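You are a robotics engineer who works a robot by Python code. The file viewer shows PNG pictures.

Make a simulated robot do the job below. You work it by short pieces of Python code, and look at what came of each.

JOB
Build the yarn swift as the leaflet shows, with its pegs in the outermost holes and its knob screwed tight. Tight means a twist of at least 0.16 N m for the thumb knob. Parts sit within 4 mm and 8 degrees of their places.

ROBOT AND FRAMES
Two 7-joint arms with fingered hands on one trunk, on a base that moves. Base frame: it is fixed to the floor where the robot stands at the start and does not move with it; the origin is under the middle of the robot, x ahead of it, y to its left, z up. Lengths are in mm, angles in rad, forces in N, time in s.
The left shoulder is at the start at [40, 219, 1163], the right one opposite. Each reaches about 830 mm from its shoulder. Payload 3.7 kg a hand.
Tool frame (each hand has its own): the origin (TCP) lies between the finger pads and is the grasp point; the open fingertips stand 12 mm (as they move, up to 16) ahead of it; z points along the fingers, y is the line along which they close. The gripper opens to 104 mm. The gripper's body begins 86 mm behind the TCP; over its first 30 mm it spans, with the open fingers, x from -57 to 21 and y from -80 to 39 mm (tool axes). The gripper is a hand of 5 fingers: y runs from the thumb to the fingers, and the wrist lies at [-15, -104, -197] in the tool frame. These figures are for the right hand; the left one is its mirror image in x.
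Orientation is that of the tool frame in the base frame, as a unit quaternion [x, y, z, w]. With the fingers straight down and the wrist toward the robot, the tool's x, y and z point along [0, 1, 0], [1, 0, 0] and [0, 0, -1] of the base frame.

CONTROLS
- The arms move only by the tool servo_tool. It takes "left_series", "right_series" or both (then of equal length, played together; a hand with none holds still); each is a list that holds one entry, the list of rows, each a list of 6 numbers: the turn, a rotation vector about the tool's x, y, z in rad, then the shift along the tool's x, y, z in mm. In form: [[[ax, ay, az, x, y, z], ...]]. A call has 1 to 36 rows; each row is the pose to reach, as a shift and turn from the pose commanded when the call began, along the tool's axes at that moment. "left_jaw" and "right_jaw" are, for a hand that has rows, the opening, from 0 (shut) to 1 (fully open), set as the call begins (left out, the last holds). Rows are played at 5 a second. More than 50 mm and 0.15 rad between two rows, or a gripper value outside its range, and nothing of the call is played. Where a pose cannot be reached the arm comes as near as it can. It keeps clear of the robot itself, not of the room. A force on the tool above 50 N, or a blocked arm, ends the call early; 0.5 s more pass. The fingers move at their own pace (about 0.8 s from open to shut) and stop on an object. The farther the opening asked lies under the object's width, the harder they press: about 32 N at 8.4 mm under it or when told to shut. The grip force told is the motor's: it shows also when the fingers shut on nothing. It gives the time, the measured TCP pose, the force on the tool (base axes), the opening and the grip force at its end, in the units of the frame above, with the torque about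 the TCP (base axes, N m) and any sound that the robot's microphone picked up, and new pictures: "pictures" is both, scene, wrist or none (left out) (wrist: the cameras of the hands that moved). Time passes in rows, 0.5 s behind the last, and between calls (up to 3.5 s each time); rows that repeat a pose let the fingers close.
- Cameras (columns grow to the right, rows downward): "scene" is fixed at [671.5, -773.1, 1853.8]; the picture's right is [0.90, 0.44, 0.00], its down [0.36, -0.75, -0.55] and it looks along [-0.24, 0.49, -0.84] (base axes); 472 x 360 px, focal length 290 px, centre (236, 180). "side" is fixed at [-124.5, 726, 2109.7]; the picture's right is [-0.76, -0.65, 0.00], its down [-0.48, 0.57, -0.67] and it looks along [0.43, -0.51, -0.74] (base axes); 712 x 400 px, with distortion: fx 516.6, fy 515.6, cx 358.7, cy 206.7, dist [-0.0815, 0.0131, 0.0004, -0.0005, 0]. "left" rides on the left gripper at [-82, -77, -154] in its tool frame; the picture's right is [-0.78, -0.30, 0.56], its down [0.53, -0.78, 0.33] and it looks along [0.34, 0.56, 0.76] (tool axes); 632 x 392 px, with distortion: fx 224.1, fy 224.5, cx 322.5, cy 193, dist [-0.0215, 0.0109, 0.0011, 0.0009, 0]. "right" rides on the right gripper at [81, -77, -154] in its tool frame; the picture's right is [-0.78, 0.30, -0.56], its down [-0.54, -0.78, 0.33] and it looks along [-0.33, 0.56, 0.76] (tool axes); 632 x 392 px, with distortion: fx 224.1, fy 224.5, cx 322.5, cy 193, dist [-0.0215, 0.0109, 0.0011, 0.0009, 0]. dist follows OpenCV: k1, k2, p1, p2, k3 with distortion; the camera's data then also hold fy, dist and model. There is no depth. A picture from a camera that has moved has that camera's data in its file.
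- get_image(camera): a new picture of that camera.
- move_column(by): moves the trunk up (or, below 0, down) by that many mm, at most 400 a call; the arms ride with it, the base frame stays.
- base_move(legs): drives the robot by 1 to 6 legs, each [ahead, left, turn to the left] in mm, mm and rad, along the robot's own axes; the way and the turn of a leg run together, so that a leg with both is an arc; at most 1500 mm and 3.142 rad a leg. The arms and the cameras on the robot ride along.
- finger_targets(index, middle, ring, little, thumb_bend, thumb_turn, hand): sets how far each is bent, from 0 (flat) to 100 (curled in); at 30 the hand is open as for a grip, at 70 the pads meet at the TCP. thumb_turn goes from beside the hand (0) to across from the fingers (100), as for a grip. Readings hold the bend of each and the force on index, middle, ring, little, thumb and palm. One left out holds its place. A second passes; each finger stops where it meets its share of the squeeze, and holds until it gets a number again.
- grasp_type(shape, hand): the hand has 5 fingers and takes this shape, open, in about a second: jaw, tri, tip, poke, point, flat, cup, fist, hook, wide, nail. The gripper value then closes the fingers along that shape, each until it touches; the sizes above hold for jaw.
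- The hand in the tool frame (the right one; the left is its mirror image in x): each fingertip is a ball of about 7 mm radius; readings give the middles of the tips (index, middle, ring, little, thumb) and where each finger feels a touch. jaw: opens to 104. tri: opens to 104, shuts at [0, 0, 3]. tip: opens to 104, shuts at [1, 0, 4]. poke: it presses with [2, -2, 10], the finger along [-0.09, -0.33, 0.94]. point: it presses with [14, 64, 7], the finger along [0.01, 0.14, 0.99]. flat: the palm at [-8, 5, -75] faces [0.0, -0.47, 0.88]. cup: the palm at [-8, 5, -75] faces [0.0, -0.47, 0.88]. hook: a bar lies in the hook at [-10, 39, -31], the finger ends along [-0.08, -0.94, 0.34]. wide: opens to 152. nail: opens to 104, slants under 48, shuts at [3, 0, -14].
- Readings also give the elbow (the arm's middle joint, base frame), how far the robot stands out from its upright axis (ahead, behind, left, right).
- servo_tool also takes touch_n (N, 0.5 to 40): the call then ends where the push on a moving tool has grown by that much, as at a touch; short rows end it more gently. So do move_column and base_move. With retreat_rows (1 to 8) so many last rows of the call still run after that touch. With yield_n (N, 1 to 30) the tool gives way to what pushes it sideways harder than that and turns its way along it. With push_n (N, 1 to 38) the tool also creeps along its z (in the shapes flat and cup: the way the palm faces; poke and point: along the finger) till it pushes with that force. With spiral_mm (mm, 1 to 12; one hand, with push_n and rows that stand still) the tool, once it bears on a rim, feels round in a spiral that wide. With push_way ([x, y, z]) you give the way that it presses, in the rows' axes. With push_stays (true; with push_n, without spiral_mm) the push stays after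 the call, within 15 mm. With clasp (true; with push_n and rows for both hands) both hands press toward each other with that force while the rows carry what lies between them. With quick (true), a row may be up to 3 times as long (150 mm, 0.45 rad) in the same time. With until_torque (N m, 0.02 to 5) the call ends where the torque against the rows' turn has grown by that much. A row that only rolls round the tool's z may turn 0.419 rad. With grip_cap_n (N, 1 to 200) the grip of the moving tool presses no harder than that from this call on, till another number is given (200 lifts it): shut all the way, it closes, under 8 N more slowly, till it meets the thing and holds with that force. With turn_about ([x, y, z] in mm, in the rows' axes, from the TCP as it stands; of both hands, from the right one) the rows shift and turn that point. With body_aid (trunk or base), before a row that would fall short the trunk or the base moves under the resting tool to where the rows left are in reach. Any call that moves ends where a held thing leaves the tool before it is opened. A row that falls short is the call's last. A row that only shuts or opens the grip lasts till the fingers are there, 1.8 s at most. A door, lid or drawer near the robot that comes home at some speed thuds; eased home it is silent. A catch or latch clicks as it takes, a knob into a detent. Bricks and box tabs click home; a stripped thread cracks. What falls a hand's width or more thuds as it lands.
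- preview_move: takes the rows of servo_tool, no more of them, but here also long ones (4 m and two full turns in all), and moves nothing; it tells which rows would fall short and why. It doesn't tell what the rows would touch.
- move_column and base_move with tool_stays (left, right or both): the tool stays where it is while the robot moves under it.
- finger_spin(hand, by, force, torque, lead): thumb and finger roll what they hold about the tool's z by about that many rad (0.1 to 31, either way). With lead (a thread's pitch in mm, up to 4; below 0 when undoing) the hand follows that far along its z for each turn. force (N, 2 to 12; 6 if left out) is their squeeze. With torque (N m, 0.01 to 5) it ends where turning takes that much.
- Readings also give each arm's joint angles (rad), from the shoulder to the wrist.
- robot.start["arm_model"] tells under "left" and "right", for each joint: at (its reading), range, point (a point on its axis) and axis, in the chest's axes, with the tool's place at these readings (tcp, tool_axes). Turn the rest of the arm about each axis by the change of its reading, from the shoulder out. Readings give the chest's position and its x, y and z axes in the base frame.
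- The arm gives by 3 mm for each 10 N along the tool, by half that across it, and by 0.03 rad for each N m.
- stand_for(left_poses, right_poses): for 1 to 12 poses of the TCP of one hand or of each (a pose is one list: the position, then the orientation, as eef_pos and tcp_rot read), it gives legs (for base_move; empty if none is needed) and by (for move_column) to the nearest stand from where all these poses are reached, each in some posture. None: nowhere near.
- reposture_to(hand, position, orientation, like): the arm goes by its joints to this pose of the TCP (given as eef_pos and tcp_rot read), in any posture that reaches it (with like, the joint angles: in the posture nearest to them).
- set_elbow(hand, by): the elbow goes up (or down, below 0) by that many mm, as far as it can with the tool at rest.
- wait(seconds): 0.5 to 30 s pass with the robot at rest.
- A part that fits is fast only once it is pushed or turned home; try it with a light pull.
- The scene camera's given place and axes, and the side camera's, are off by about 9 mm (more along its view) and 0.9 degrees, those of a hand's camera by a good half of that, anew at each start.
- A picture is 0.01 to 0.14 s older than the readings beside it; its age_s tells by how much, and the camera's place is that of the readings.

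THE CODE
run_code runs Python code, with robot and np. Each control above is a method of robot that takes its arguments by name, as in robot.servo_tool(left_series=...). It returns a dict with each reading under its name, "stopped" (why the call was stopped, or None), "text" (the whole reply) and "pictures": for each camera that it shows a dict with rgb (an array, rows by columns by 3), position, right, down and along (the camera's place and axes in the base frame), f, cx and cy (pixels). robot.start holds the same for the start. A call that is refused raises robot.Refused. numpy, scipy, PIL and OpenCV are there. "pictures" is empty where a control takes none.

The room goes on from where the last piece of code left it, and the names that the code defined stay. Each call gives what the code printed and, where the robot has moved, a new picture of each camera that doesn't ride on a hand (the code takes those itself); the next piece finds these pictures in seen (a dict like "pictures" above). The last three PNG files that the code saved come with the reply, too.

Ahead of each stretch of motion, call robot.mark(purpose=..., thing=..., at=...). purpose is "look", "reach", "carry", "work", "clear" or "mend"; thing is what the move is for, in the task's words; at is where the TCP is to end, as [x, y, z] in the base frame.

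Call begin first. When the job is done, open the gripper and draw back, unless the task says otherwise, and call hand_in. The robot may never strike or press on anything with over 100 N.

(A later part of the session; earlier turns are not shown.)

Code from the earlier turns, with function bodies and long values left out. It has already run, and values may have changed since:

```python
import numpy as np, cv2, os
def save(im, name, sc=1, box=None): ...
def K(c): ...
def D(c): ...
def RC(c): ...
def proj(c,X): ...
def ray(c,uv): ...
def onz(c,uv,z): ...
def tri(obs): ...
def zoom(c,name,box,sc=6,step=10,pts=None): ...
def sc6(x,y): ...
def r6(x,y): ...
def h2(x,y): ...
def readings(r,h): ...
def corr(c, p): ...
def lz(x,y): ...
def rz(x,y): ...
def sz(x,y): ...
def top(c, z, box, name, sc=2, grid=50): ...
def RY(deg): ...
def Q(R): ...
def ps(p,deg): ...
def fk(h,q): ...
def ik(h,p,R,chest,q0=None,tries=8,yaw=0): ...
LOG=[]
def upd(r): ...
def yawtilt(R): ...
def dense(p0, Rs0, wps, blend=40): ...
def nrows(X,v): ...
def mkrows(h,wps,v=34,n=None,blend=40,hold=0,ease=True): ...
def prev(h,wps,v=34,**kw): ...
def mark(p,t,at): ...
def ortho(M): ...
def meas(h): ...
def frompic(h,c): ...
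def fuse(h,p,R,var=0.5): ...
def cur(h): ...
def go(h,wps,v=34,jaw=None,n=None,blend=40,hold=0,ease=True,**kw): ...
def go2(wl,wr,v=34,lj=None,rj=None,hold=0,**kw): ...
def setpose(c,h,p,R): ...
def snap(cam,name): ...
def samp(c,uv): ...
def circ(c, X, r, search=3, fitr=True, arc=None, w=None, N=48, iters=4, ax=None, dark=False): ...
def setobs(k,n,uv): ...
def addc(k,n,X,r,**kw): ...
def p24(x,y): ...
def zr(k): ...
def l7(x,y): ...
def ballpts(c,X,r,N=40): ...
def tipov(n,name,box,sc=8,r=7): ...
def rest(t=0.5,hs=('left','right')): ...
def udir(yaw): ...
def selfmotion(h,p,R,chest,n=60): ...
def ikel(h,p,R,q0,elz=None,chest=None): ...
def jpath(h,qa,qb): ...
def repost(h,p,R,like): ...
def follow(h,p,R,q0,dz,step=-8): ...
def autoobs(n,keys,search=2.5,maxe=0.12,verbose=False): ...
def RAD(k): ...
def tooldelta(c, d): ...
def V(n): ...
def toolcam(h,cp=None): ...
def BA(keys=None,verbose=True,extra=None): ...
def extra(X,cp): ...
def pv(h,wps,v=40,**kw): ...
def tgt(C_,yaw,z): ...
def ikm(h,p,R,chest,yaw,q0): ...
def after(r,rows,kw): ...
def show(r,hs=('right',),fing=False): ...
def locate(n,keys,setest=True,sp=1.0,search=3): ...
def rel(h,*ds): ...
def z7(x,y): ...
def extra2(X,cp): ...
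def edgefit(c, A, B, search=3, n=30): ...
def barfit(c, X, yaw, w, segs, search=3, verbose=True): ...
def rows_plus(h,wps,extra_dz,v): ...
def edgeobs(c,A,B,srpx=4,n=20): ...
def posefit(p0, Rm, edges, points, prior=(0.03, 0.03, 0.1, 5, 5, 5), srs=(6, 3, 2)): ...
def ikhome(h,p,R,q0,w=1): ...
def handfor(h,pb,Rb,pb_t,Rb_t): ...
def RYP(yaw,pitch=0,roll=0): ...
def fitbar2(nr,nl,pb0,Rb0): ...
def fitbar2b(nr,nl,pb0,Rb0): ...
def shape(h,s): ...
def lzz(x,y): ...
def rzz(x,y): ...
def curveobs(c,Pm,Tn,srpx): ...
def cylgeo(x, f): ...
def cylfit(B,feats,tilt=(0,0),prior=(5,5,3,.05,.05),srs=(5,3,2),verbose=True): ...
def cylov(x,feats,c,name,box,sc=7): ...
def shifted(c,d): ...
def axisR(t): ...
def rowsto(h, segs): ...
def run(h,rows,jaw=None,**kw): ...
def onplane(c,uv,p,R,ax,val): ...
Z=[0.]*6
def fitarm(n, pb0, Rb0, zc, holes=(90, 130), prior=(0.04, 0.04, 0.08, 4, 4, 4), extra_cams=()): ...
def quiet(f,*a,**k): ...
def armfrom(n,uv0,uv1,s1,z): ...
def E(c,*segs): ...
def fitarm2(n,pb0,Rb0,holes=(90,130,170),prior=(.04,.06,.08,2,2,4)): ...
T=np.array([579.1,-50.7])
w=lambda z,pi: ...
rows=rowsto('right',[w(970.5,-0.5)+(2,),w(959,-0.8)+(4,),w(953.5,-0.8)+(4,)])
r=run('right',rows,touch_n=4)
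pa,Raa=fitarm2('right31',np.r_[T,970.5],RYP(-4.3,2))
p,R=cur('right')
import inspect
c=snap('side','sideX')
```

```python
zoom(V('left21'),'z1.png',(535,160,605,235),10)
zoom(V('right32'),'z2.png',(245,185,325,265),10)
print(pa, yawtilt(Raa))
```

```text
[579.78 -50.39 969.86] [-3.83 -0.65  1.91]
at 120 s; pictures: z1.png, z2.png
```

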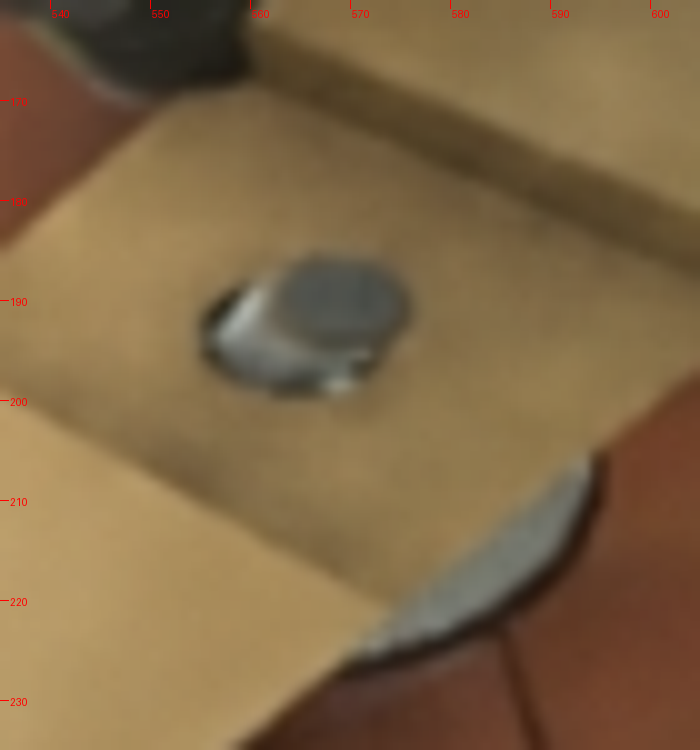

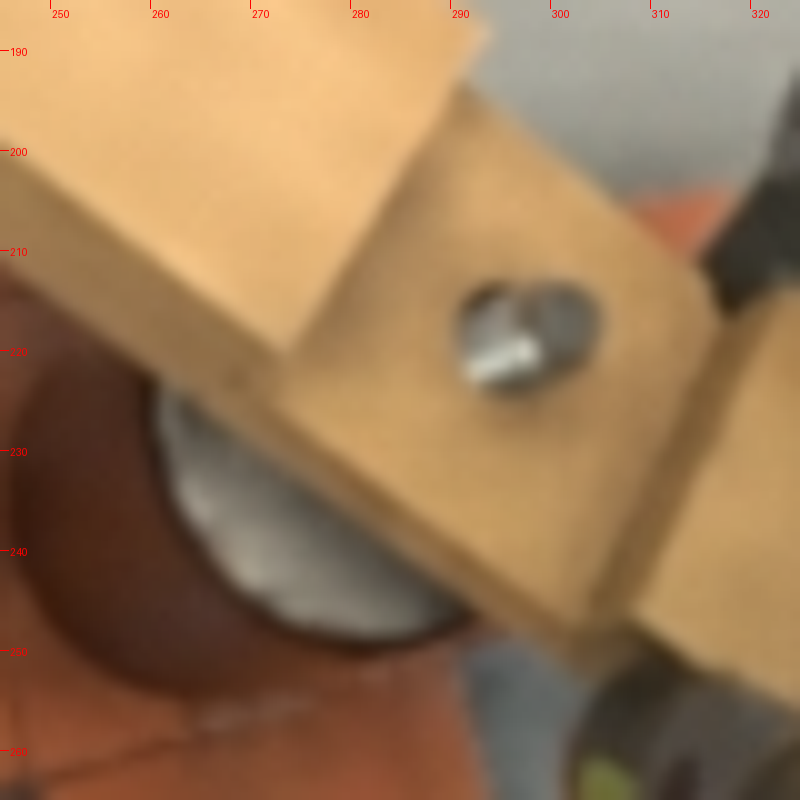

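```python
mark('carry','lower arm',[577,-77,950])
Rt=RY(-3.0)
p1,R1=handfor('right',pa,Raa,np.array([579.0,-50.6,971.0]),Rt)
p2,R2=handfor('right',pa,Raa,np.array([579.0,-50.6,955.0]),Rt)
print(p1,yawtilt(R1),p2)
rows=rowsto('right',[(p1,R1,2),(p2,R2,6)])
r=run('right',rows,touch_n=4)
show(r,fing=True)
c=snap('left','left22'); zoom(c,'z1.png',(515,150,615,245),8)
c=snap('right','right33'); zoom(c,'z2.png',(235,175,335,275),8)
```

```text
[577.18 -77.83 966.8 ] [ 2.18  0.29 -3.46] [577.18 -77.83 950.8 ]
 dev right [0.92 1.13 0.01] [ 0.22 -0.06 -0.16]
t 122.0 stopped stopped in row 5 (right hand): the force on the tool changed by as much as was asked; the commanded pose now lies on the row's line, as far along as the tool got
right [577.52 -77.41 964.59] ypr [ 2.14  0.27 -3.4 ] F [-0.2, 0.9, 0.6] M [0.03, 0.0, 0.03] w 23.2 grip 32.1 elb [374.0, -312.4, 1008.4] q [1.005, 0.347, -0.862, 1.909, 0.499, -1.873, 0.894]
  tips [[5.7, 21.1, 3.1], [-12.6, 20.4, 3.6], [-28.2, 19.4, 0.1], [-43.0, 17.8, -11.8], [0.2, -20.3, 2.4]] ff [16.6, 9.4, 4.0, 0.0, 29.8, 0.0] touch [[5.3, 16.8, 2.9], [-10.6, 16.0, 3.8], [-27.1, 14.4, 0.3], None, [0.2, -15.1, 3.0]]
  >> right joints allow a turn about the tool's z of [2.443, -3.491]
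 picdev left [-0.74  0.84  0.93]
 picdev right [0.31 0.09 1.34]
at 122 s; pictures: scene, side, z1.png, z2.png
```

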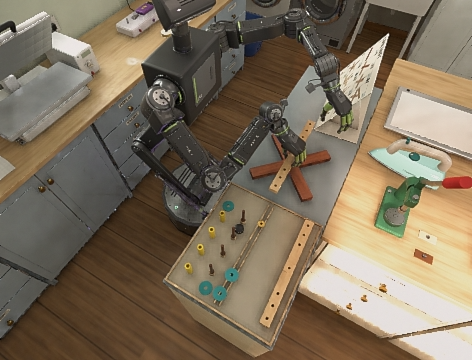

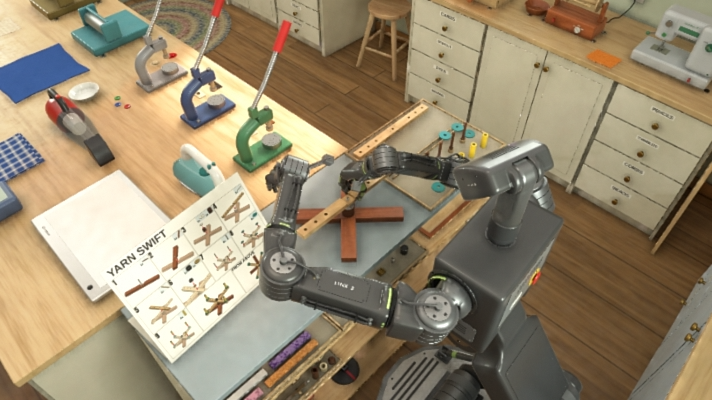

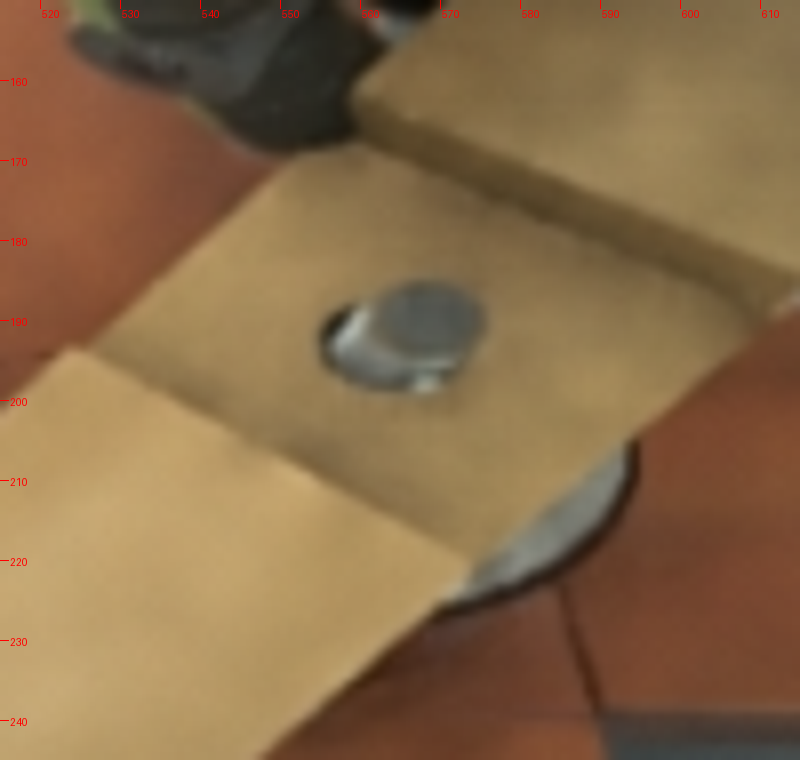

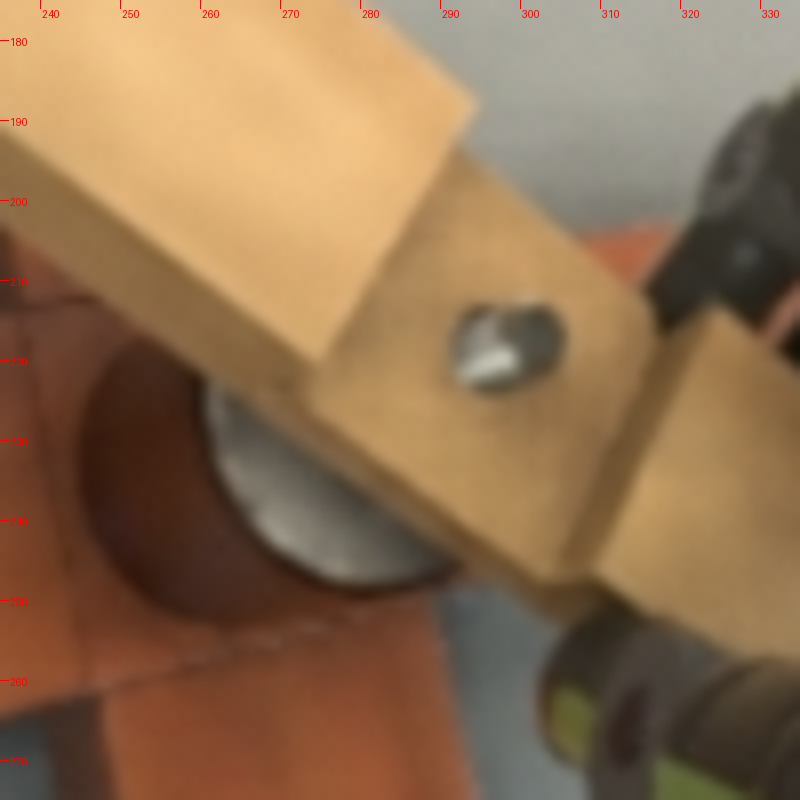

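```python
def ring(X,r,n=40): 
    a=np.linspace(0,2*np.pi,n); return np.c_[X[0]+r*np.cos(a),X[1]+r*np.sin(a),np.full(n,X[2])]
print(RAD)
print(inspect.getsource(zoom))
for nm,box,f in (('left22',(525,165,615,245),'z1.png'),('right33',(230,185,320,265),'z2.png')):
    c=V(nm)
    pts=np.vstack([ring((579.1,-50.4,940),15),ring((579.1,-50.4,901.5),17),ring((579.1,-50.4,972),3.3,12)])
    zoom(c,f,box,10,pts=pts)
```

```text
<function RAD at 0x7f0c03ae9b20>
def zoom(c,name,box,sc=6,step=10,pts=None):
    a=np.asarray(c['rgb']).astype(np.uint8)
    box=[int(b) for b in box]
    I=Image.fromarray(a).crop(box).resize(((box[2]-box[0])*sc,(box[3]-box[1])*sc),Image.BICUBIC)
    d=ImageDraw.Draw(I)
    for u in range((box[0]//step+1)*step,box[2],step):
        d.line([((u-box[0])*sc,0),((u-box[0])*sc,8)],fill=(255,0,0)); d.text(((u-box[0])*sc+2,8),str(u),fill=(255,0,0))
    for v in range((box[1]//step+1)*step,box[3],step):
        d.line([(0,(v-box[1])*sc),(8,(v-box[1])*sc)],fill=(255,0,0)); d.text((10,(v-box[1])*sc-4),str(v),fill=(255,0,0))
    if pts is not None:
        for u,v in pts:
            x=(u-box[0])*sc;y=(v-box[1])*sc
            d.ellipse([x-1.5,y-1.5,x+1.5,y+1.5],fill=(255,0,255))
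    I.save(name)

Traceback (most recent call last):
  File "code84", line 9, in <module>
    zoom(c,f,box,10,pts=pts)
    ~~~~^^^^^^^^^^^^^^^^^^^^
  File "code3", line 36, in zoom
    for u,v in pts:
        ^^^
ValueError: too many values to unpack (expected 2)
at 122 s; pictures: none, as the robot has not moved
```

```python
for nm,box,f in (('left22',(525,165,615,245),'z1.png'),('right33',(230,185,320,265),'z2.png')):
    c=V(nm)
    pts=np.vstack([ring((579.1,-50.4,940),15),ring((579.1,-50.4,901.5),17),ring((579.1,-50.4,972),3.3,12)])
    zoom(c,f,box,10,pts=proj(c,pts))
```

```text
at 122 s; pictures: z1.png, z2.png
```

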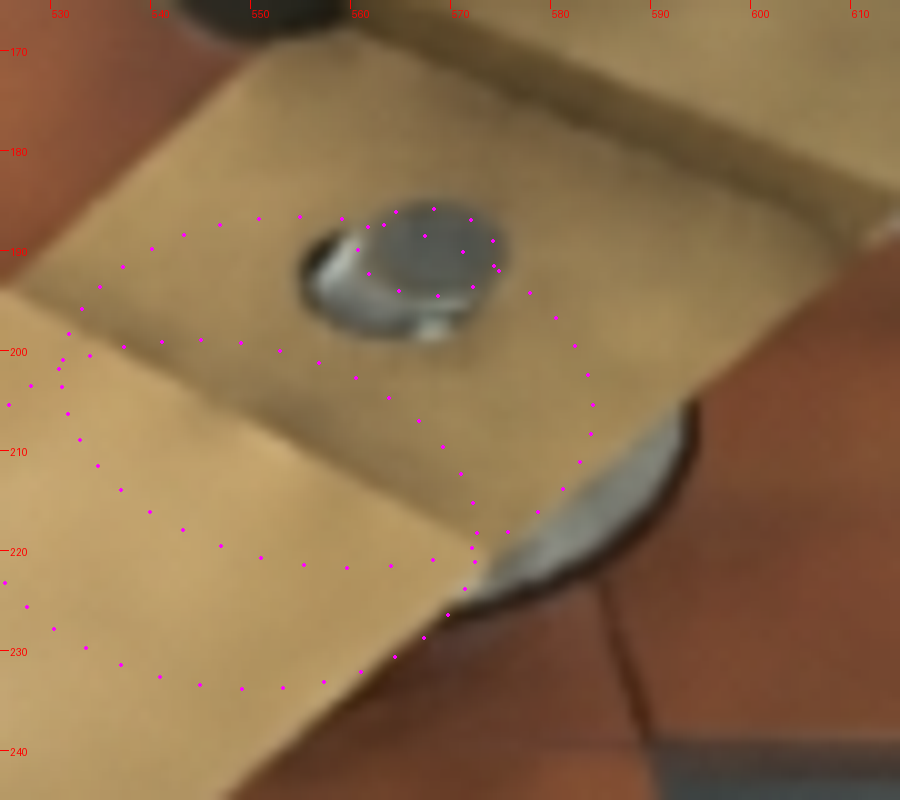

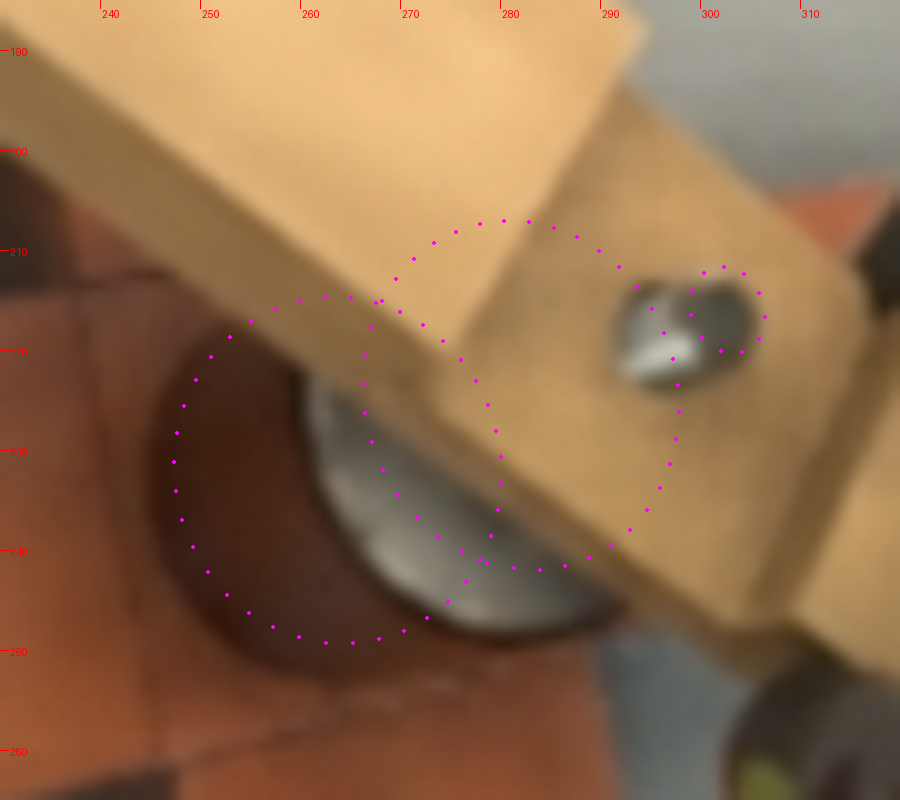

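```python
cl=V('left22'); cr=V('right33')
print(cl['position'],cr['position'])
top(cl,962,(565,593,-64,-36),'z1.png',30,2)
top(cr,962,(565,593,-64,-36),'z2.png',30,2)
```

```text
[ 572.17   42.29 1186.96] [ 502.34    9.08 1110.6 ]
at 122 s; pictures: z1.png, z2.png
```

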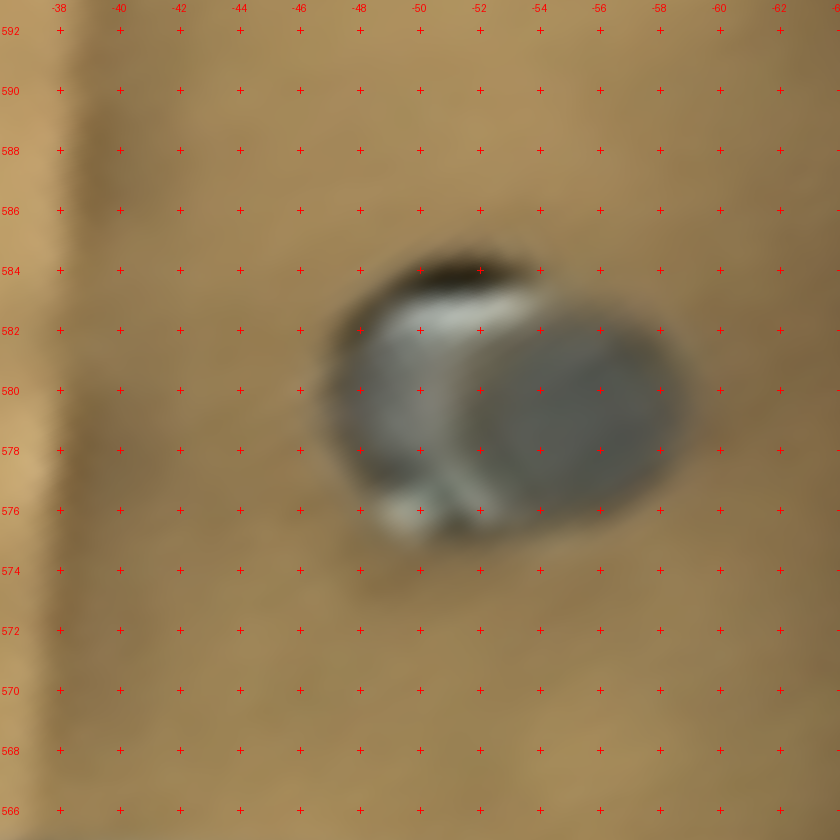

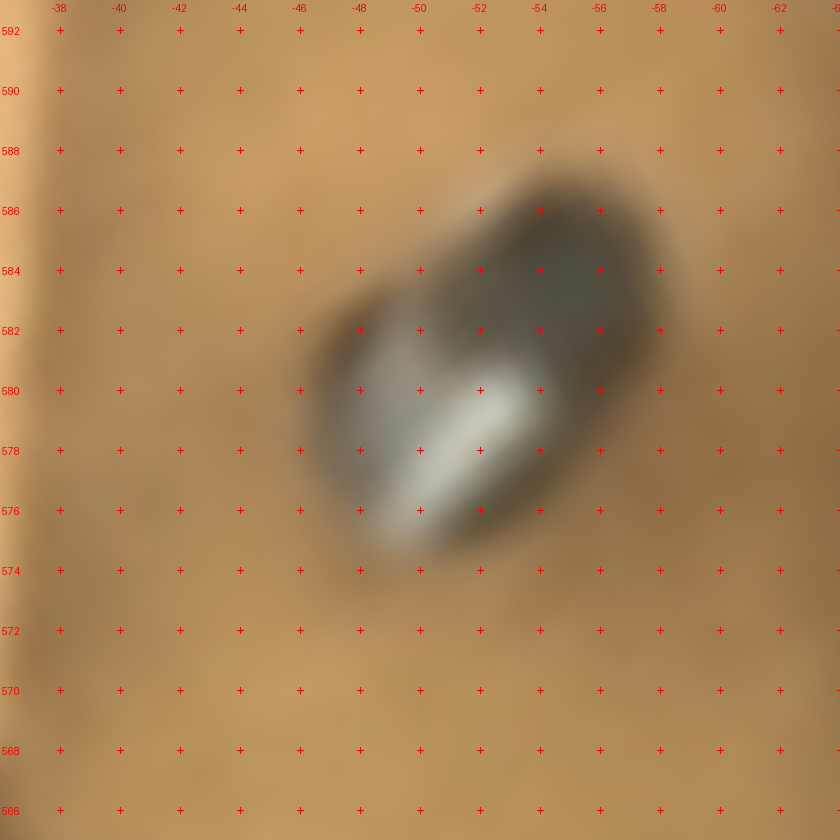

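```python
mark('work','lower arm',[577,-77,950])
p,R=cur('right')
def wig(R,c0,rad,n,turns=1):
    out=[]
    for k in range(n):
        a=2*np.pi*turns*k/n
        d=np.array([c0[0]+rad*np.cos(a),c0[1]+rad*np.sin(a),0.])
        out.append([0,0,0]+[float(v) for v in R.T@d])
    return out
c0=(-0.75,0.1)
row=lambda d:[0,0,0]+[float(v) for v in R.T@np.array(d,float)]
rows=[row((-0.4,0.05,0)),row((*c0,0)),row((*c0,0))]+wig(R,c0,0.45,5)+[row((*c0,0))]*4
r=run('right',rows,push_n=2,push_way=[float(v) for v in R.T@np.array([0,0,-1.])])
show(r,fing=True); print(meas('right'))
c=snap('left','left23'); zoom(c,'z1.png',(515,150,615,245),8)
c=snap('right','right34'); zoom(c,'z2.png',(235,175,335,275),8)
```

```text
dev right [ 1.14 -0.32 -0.86] [-0.02 -0.02 -0.15]
t 124.6 stopped None
right [577.99 -77.6  964.1 ] ypr [ 1.97  0.22 -3.39] F [0.2, -0.2, -0.8] M [-0.01, 0.02, 0.02] w 23.2 grip 31.9 elb [372.5, -314.7, 1007.8] q [1.002, 0.349, -0.864, 1.913, 0.499, -1.873, 0.894]
  tips [[5.7, 21.1, 3.1], [-12.6, 20.4, 3.6], [-28.2, 19.4, 0.1], [-43.0, 17.8, -11.8], [0.4, -20.6, 2.3]] ff [16.2, 9.1, 4.3, 0.0, 29.7, 0.0] touch [[6.5, 17.0, 2.6], [-10.6, 16.4, 4.2], [-27.1, 13.8, 0.2], None, [0.0, -16.0, 3.8]]
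  >> right_mean force [0.16, 0.28, 0.7]
  >> right joints allow a turn about the tool's z of [2.269, -3.491]
(array([578. , -77.6, 964.1]), array([[-0.03,  1.  , -0.  ],
       [ 1.  ,  0.03, -0.06],
       [-0.06, -0.  , -1.  ]]))
 picdev left [-0.43  0.96  0.93]
 picdev right [ 0.02 -1.27  0.86]
at 125 s; pictures: scene, side, z1.png, z2.png
```

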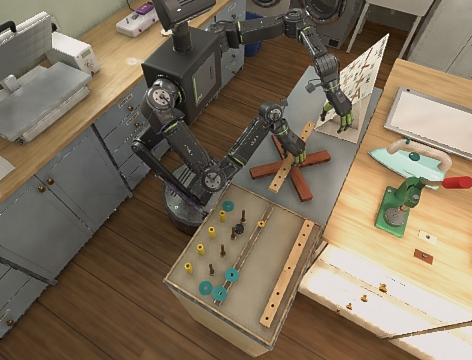

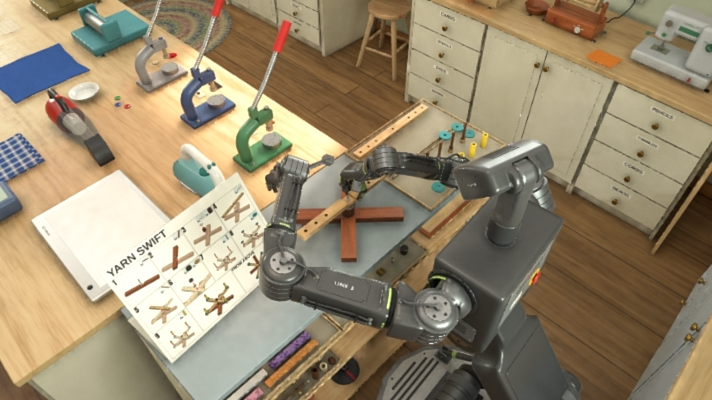

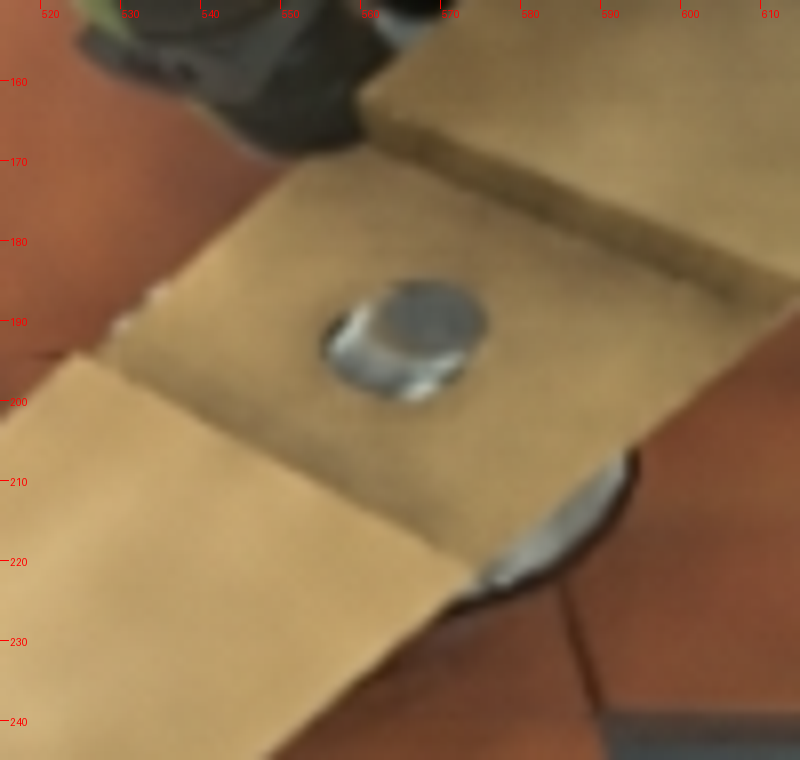

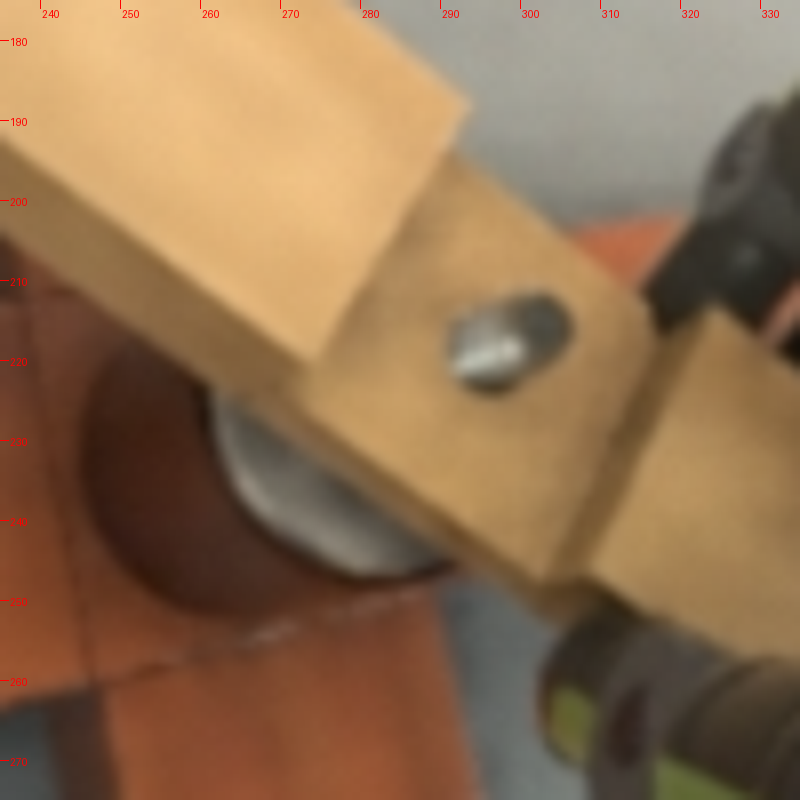

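```python
for L in LOG[-9:]:
    print(L.get('clock'),L.get('right_eef_pos'),L.get('right_contact_force'),L.get('right_mean force'),L.get('right_moment'),str(L.get('stopped'))[:40])
for nm in ['left14','left15','left16','left17','left18','left19','right24','right25','right26','right27','right28','right29']:
    try:
        c=V(nm); print(nm,c['position'],proj(c,np.array([[579.1,-50.4,955]])))
    except Exception as e: print(nm,e)
top(V('left23'),962,(565,593,-64,-36),'z1.png',30,2)
```

```text
106.2 [661.4, -489.1, 925.6] [0.2, 0.3, -0.5] None [0.03, 0.03, -0.03] None
108.2 [662.8, -491.8, 907.7] [-1.2, -0.9, 2.3] None [-0.02, -0.1, -0.03] stopped in row 6 (right hand): the force
109.5 [657.4, -490.2, 903.4] [1.3, 1.4, 5.5] None [-0.09, -0.22, 0.04] None
111.0 [657.3, -489.6, 900.4] [-0.8, 0.8, 0.9] [-0.01, -0.08, 1.73] [-0.02, -0.01, 0.03] None
115.7 [577.8, -77.9, 992.7] [0.0, -0.6, 0.3] None [-0.04, 0.0, 0.0] None
119.0 [578.5, -76.8, 964.7] [-1.0, 0.2, 1.3] None [0.03, 0.06, 0.03] stopped in row 14 (right hand): the forc
120.4 [577.6, -76.9, 964.3] [-1.6, -0.8, 1.9] None [0.0, 0.03, 0.08] stopped in row 5 (right hand): the force
122.0 [578.1, -76.7, 964.6] [-0.2, 0.9, 0.6] None [0.03, 0.0, 0.03] stopped in row 5 (right hand): the force
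124.6 [578.0, -77.6, 964.1] [0.2, -0.2, -0.8] [0.16, 0.28, 0.7] [-0.01, 0.02, 0.02] None
left14 [ 554.99   29.77 1051.58] [[446.19  97.61]]
left15 [ 554.94   29.86 1051.61] [[446.1   97.52]]
left16 [ 554.9    29.93 1051.63] [[446.02  97.44]]
left17 [ 572.73   41.62 1186.07] [[561.81 198.68]]
left18 [ 572.54   41.91 1186.44] [[561.62 198.38]]
left19 [ 572.37   42.09 1186.69] [[561.43 198.18]]
right24 [ 471.73  -32.2  1120.72] [[313.57 240.98]]
right25 [ 480.63  -44.16 1105.  ] [[327.53 235.55]]
right26 [ 488.76  -71.66 1161.22] [[252.58 206.72]]
right27 [ 593.23 -405.36 1075.99] [[98222.65 34612.89]]
right28 [ 587.47 -406.59 1051.22] [[18583.52  7610.52]]
right29 [ 497.9    -4.54 1143.64] [[277.03 227.25]]
at 125 s; pictures: z1.png
```

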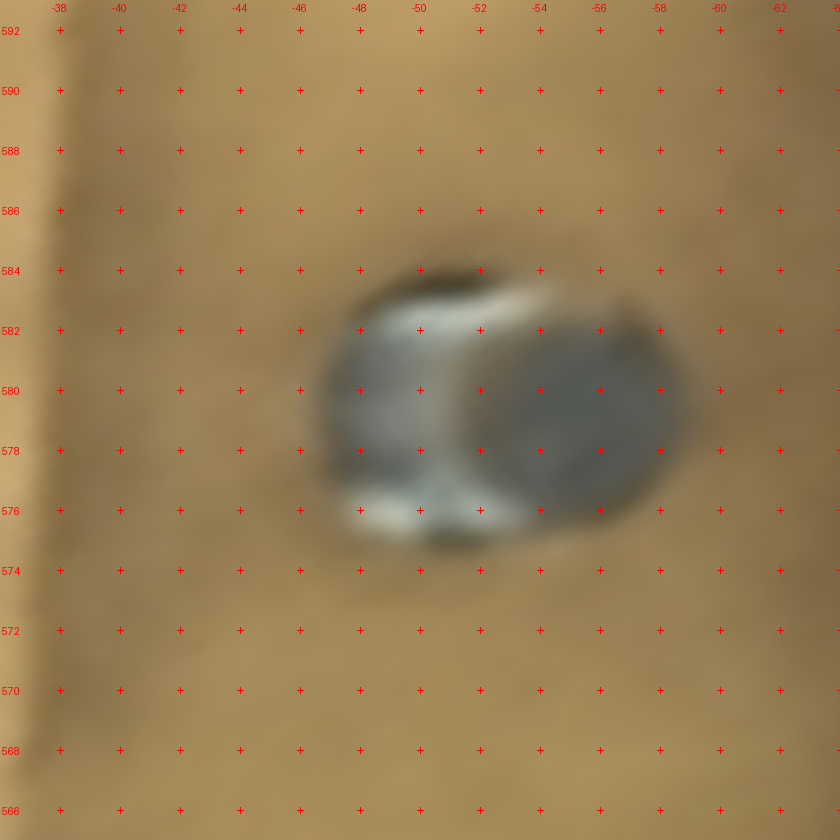

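```python
zs=np.array([[579.1,-50.4,z] for z in (940,950,954,960,972)])
for nm,f in (('left16','z1.png'),('left14','z2.png'),('left17','z3.png')):
    c=V(nm); u=proj(c,zs); m=u[2]
    zoom(c,f,(m[0]-55,max(0,m[1]-50),m[0]+55,m[1]+50),8,pts=u)
```

```text
at 125 s; pictures: z1.png, z2.png, z3.png
```

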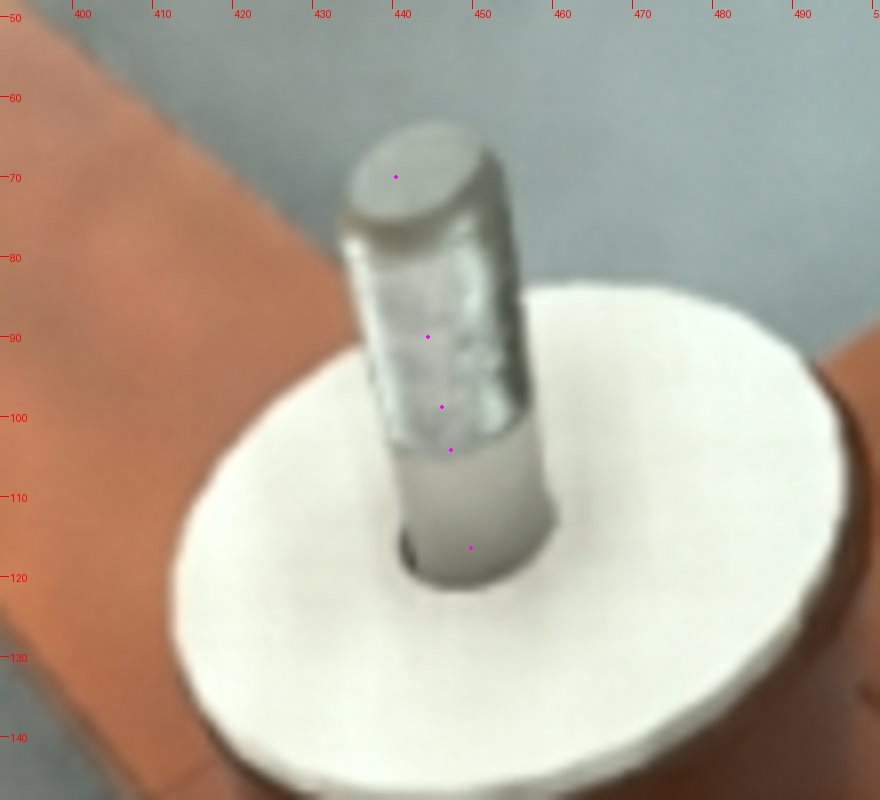

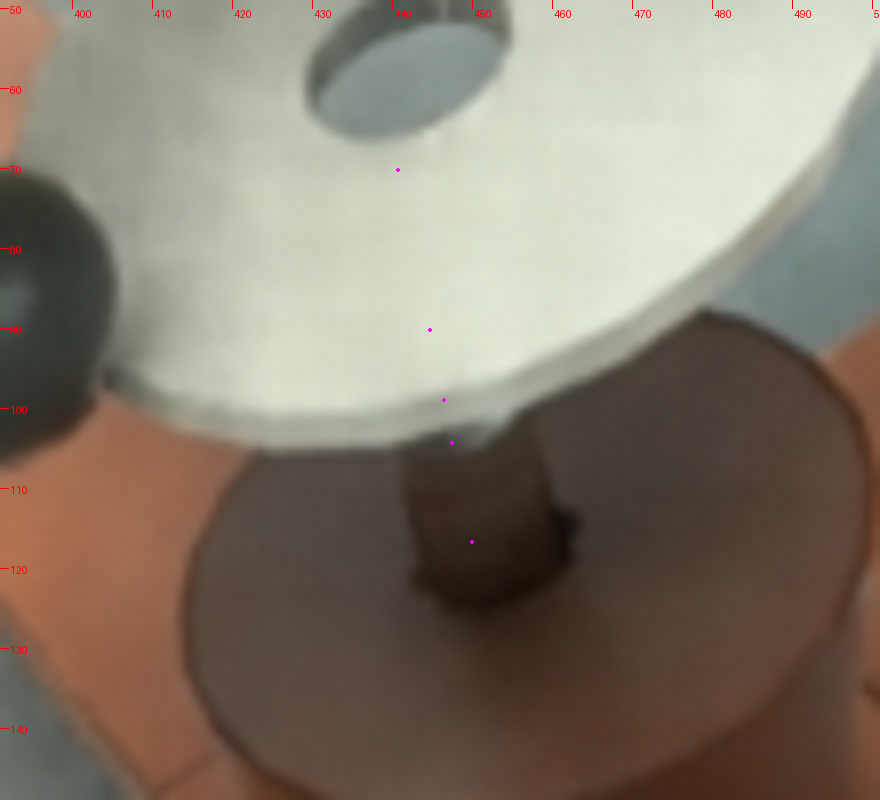

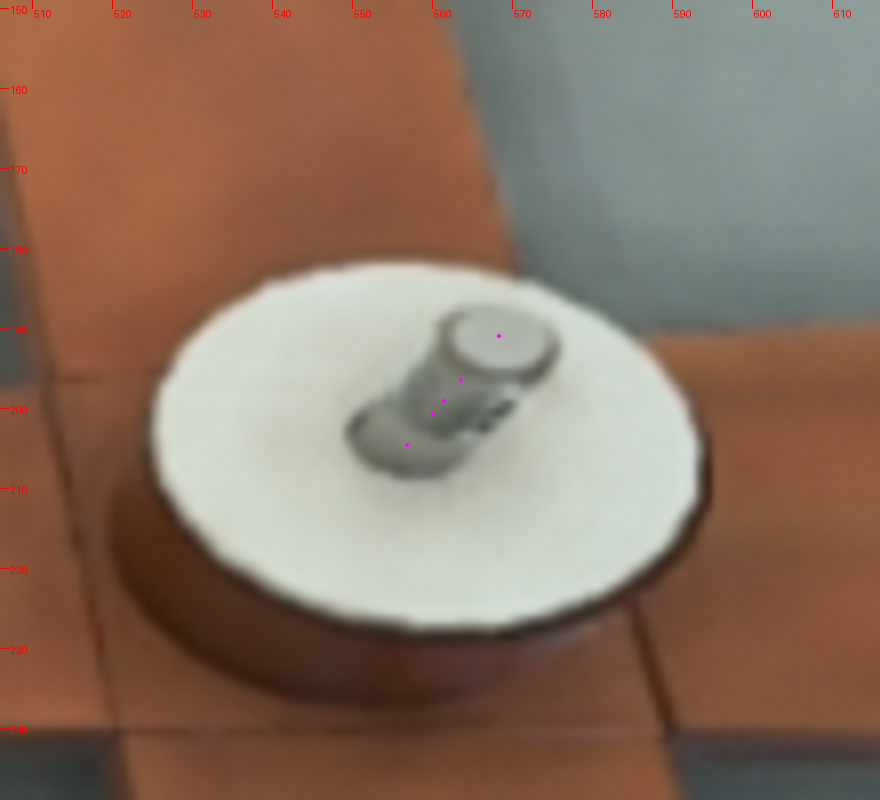

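```python
for nl,nr in (('left22','right33'),('left23','right34')):
    cl=V(nl); cr=V(nr)
    for c,nm in ((cl,nl),(cr,nr)):
        x,Rb=fitarm2(nm,np.array([579.3,-50.6,969.8]),RY(-3.0))
        print(nm,'arm',x,yawtilt(Rb))
```

```text
  e [20. 16.  0.] [140.  16.   0.] 20 -0.03 0.06
  e [ 20. -16.   0.] [140. -16.   0.] 20 0.07 0.09
  p (90, 0, 0) [ 0.04 -0.01]
  p (130, 0, 0) [-0.02  0.08]
  p (170, 0, 0) [-0.01 -0.04]
left22 arm [579.84 -51.36 970.82] [-2.92 -0.29  0.45]
  e [20. 16.  0.] [140.  16.   0.] 20 -0.01 0.07
  e [ 20. -16.   0.] [140. -16.   0.] 20 -0.01 0.03
  p (90, 0, 0) [ 0.01 -0.01]
  p (130, 0, 0) [-0.  0.]
  p (170, 0, 0) [-0.  0.]
right33 arm [578.67 -50.85 971.34] [-3.12  0.95  0.39]
  e [20. 16.  0.] [140.  16.   0.] 20 0.01 0.06
  e [ 20. -16.   0.] [140. -16.   0.] 20 0.1 0.1
  p (90, 0, 0) [0.12 0.02]
  p (130, 0, 0) [-0.05  0.04]
  p (170, 0, 0) [ 0.01 -0.02]
left23 arm [579.35 -51.84 969.22] [-3.13  0.43 -1.08]
  e [20. 16.  0.] [140.  16.   0.] 20 -0.01 0.06
  e [ 20. -16.   0.] [140. -16.   0.] 20 -0.03 0.05
  p (90, 0, 0) [ 0.02 -0.02]
  p (130, 0, 0) [-0.01  0.01]
  p (170, 0, 0) [ 0. -0.]
right34 arm [579.62 -51.46 969.29] [-3.26  0.56 -0.86]
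at 125 s; pictures: none, as the robot has not moved
```

```python
for nm in ('left22','right33','left23','right34'):
    c=V(nm)
    d=np.array([579.1,-50.4])-c['position'][:2]; a=np.degrees(np.arctan2(d[1],d[0]))
    for z in (971.,):
        X,r_,e=circ(c,(579.1,-51,z),4.0,search=2,fitr=False,arc=[(a-80,a+80)])
        X2,r2,e2=circ(c,(579.1,-51,962),4.5,search=2,fitr=False,arc=[(a+100,a+260)])
        print(nm,'spindle',X,round(e,2),'hole',X2,round(e2,2))
```

```text
left22 spindle [578.97 -50.61 971.  ] 0.14 hole [579.8  -51.43 962.  ] 0.2
right33 spindle [577.83 -50.19 971.  ] 0.19 hole [581.5  -51.94 962.  ] 0.36
left23 spindle [579.   -50.74 971.  ] 0.07 hole [579.27 -51.55 962.  ] 0.31
right34 spindle [579.13 -51.27 971.  ] 0.22 hole [581.37 -51.97 962.  ] 0.31
at 125 s; pictures: none, as the robot has not moved
```

```python
p,R=cur('right'); print(p,yawtilt(R))
pa2=np.array([579.4,-50.7,969.2]); Ra2=RYP(-3.2,0.5,-1.0)
p1,R1=handfor('right',pa2,Ra2,np.array([579.05,-50.45,969.4]),RY(-3.0))
p2=p1+[0,0,-15]
rows=rowsto('right',[(p1,R1,1),(p2,R1,6)])
r=run('right',rows,touch_n=5)
show(r,fing=True)
c=snap('left','left24'); zoom(c,'z1.png',(515,150,615,245),8)
c=snap('right','right35'); zoom(c,'z2.png',(235,175,335,275),8)
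```

```text
[578.01 -78.23 964.53] [ 2.    0.22 -3.42]
 dev right [0.53 1.22 1.93] [ 0.21 -0.28  0.29]
t 126.5 stopped None
right [577.85 -77.6  950.63] ypr [ 2.29  1.16 -3.75] F [-0.7, 0.2, 3.6] M [0.06, -0.03, 0.0] w 23.2 grip 31.8 elb [367.2, -314.7, 1002.5] q [0.984, 0.353, -0.873, 1.899, 0.492, -1.854, 0.883]
  tips [[5.7, 21.1, 3.1], [-11.1, 19.2, 4.5], [-27.1, 19.4, 0.1], [-43.0, 17.8, -11.8], [0.4, -20.6, 2.3]] ff [15.8, 9.8, 4.3, 0.0, 30.0, 0.0] touch [[6.2, 16.9, 3.3], [-11.0, 14.7, 3.8], [-27.9, 13.9, -0.4], None, [0.6, -15.3, 3.2]]
  >> right joints allow a turn about the tool's z of [2.269, -3.491]
 picdev left [-0.7   0.77  1.09]
 picdev right [-1.51 -1.51  2.06]
at 126 s; pictures: scene, side, z1.png, z2.png
```

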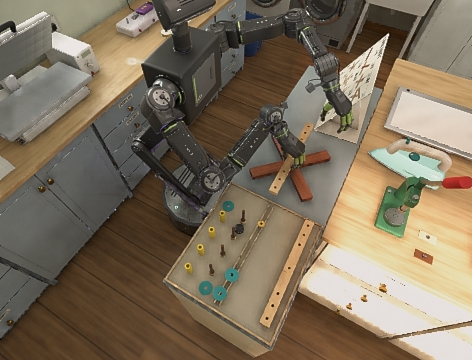

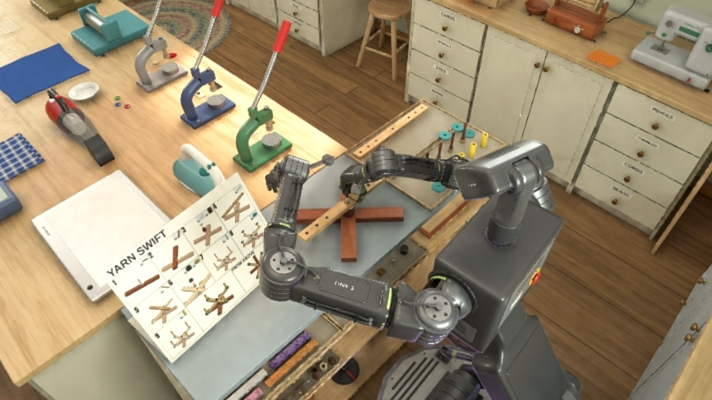

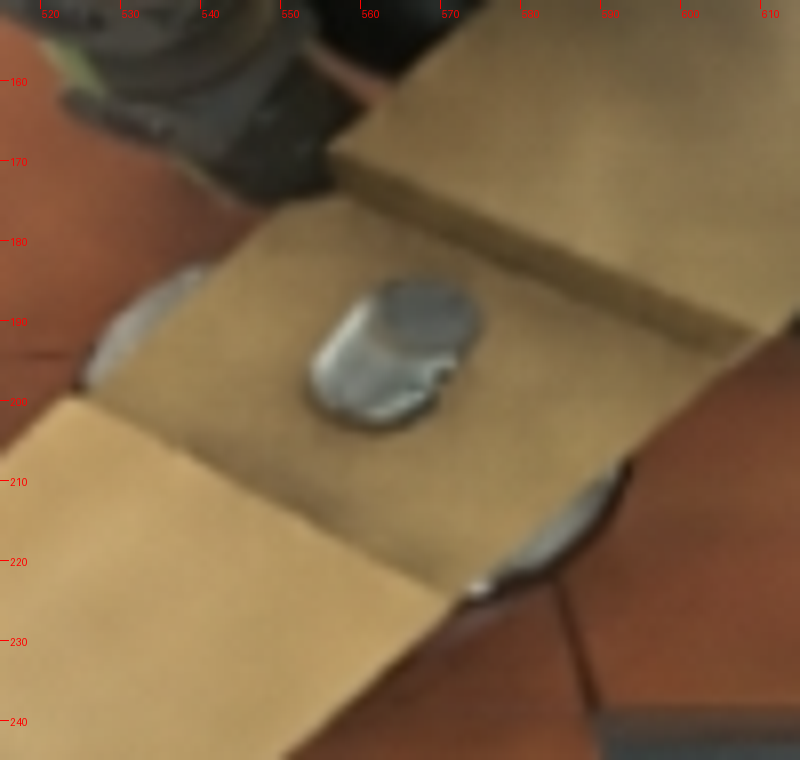

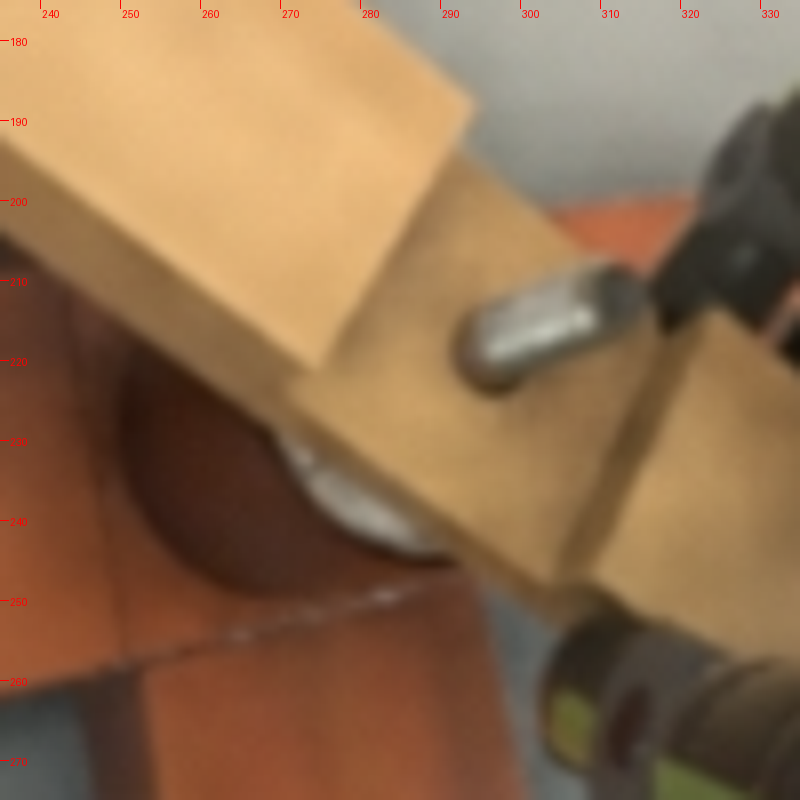

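```python
for nm in ('left24','right35'):
    x,Rb=quiet(fitarm2,nm,np.array([579.3,-50.6,956]),RY(-3.0)); print(nm,x,yawtilt(Rb))
p,R=cur('right')
RB=RY(-2.8); gB=np.array([718.4,-454.2,904.3])-31*RB[:,0]; print(gB)
wps=[(p+[0,0,45],RY(1),15),((700,-430,990),RY(-2),60),((gB[0]-2,gB[1],940),RB)]
print(pv('right',wps))
```

```text
left24 [578.73 -51.92 958.86] [-2.35  0.93 -0.56]
right35 [578.39 -51.35 956.75] [-2.63  0.49 -0.01]
[ 716.89 -485.16  904.3 ]
every row is in reach
at 126 s; pictures: scene, side
```

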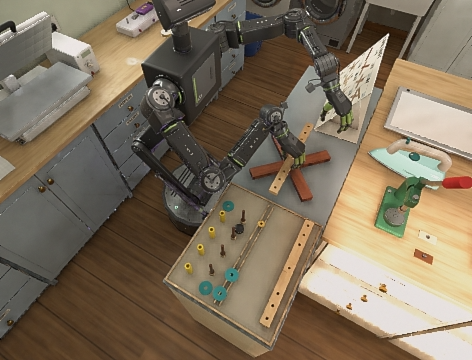

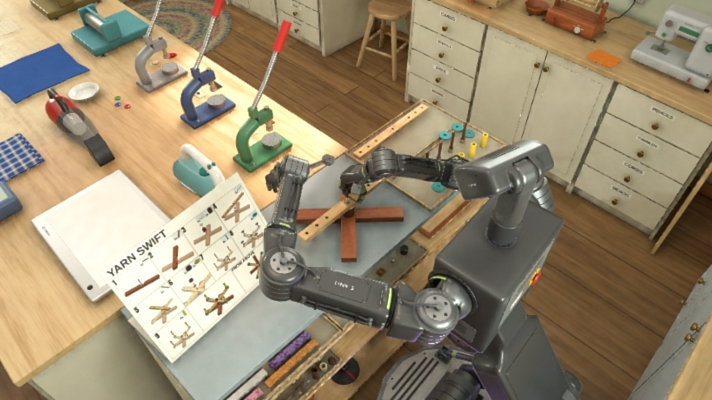

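```python
mark('clear','lower arm',list(p+[0,0,45]))
r=run('right',[Z]*2,jaw=0.44); show(r,fing=True)
mark('reach','upper arm',[gB[0],gB[1],900])
r=go('right',wps,v=40); show(r,fing=True)
c=snap('right','right36'); save(c,'r.png',2)
c=snap('left','left25'); save(c,'l.png',2)
x,Rb=quiet(fitarm2,'left25',np.array([579.3,-50.6,956]),RY(-3.0)); print(x,yawtilt(Rb))
```

```text
dev right [1.13 1.09 0.94] [ 0.05 -0.05  0.16]
t 128.5 stopped None
right [577.71 -77.75 951.36] ypr [ 2.35  1.09 -3.75] F [0.6, -0.6, 0.0] M [-0.04, -0.03, -0.02] w 46.6 grip 0.0 elb [367.2, -314.7, 1002.5] q [0.984, 0.353, -0.873, 1.899, 0.494, -1.855, 0.883]
  tips [[6.5, 29.9, 3.5], [-11.6, 29.9, 3.8], [-26.2, 29.5, 0.4], [-43.3, 33.4, -11.5], [0.2, -31.2, 2.4]] ff [0.0, 0.0, 0.0, 0.0, 0.0, 0.0] touch None
  >> right_mean force [0.14, 0.15, 0.43]
  >> right joints allow a turn about the tool's z of [2.269, -3.491]
 dev right [-0.29  0.26 -0.2 ] [-0.4   0.09  0.05]
t 132.7 stopped None
right [ 714.74 -485.03  939.9 ] ypr [-2.77  0.04 -0.23] F [0.6, -0.4, -0.4] M [0.02, 0.0, 0.01] w 46.5 grip 0.1 elb [328.8, -428.3, 1067.5] q [1.094, 0.754, -0.48, 0.899, 0.878, -1.227, -0.129]
  tips [[6.5, 29.9, 3.5], [-11.6, 29.9, 3.8], [-26.2, 29.5, 0.4], [-42.5, 33.3, -12.4], [0.2, -31.2, 2.4]] ff [0.1, 0.0, 0.0, 0.0, 0.1, 0.0] touch None
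  >> right joints allow a turn about the tool's z of [1.396, -0.524]
 picdev right [-0.8  -1.84  0.79]
 picdev left [ 0.05 -1.23 -0.98]
[578.25 -50.67 957.43] [-1.16 -0.06 -0.18]
at 133 s; pictures: scene, side, r.png, l.png
```

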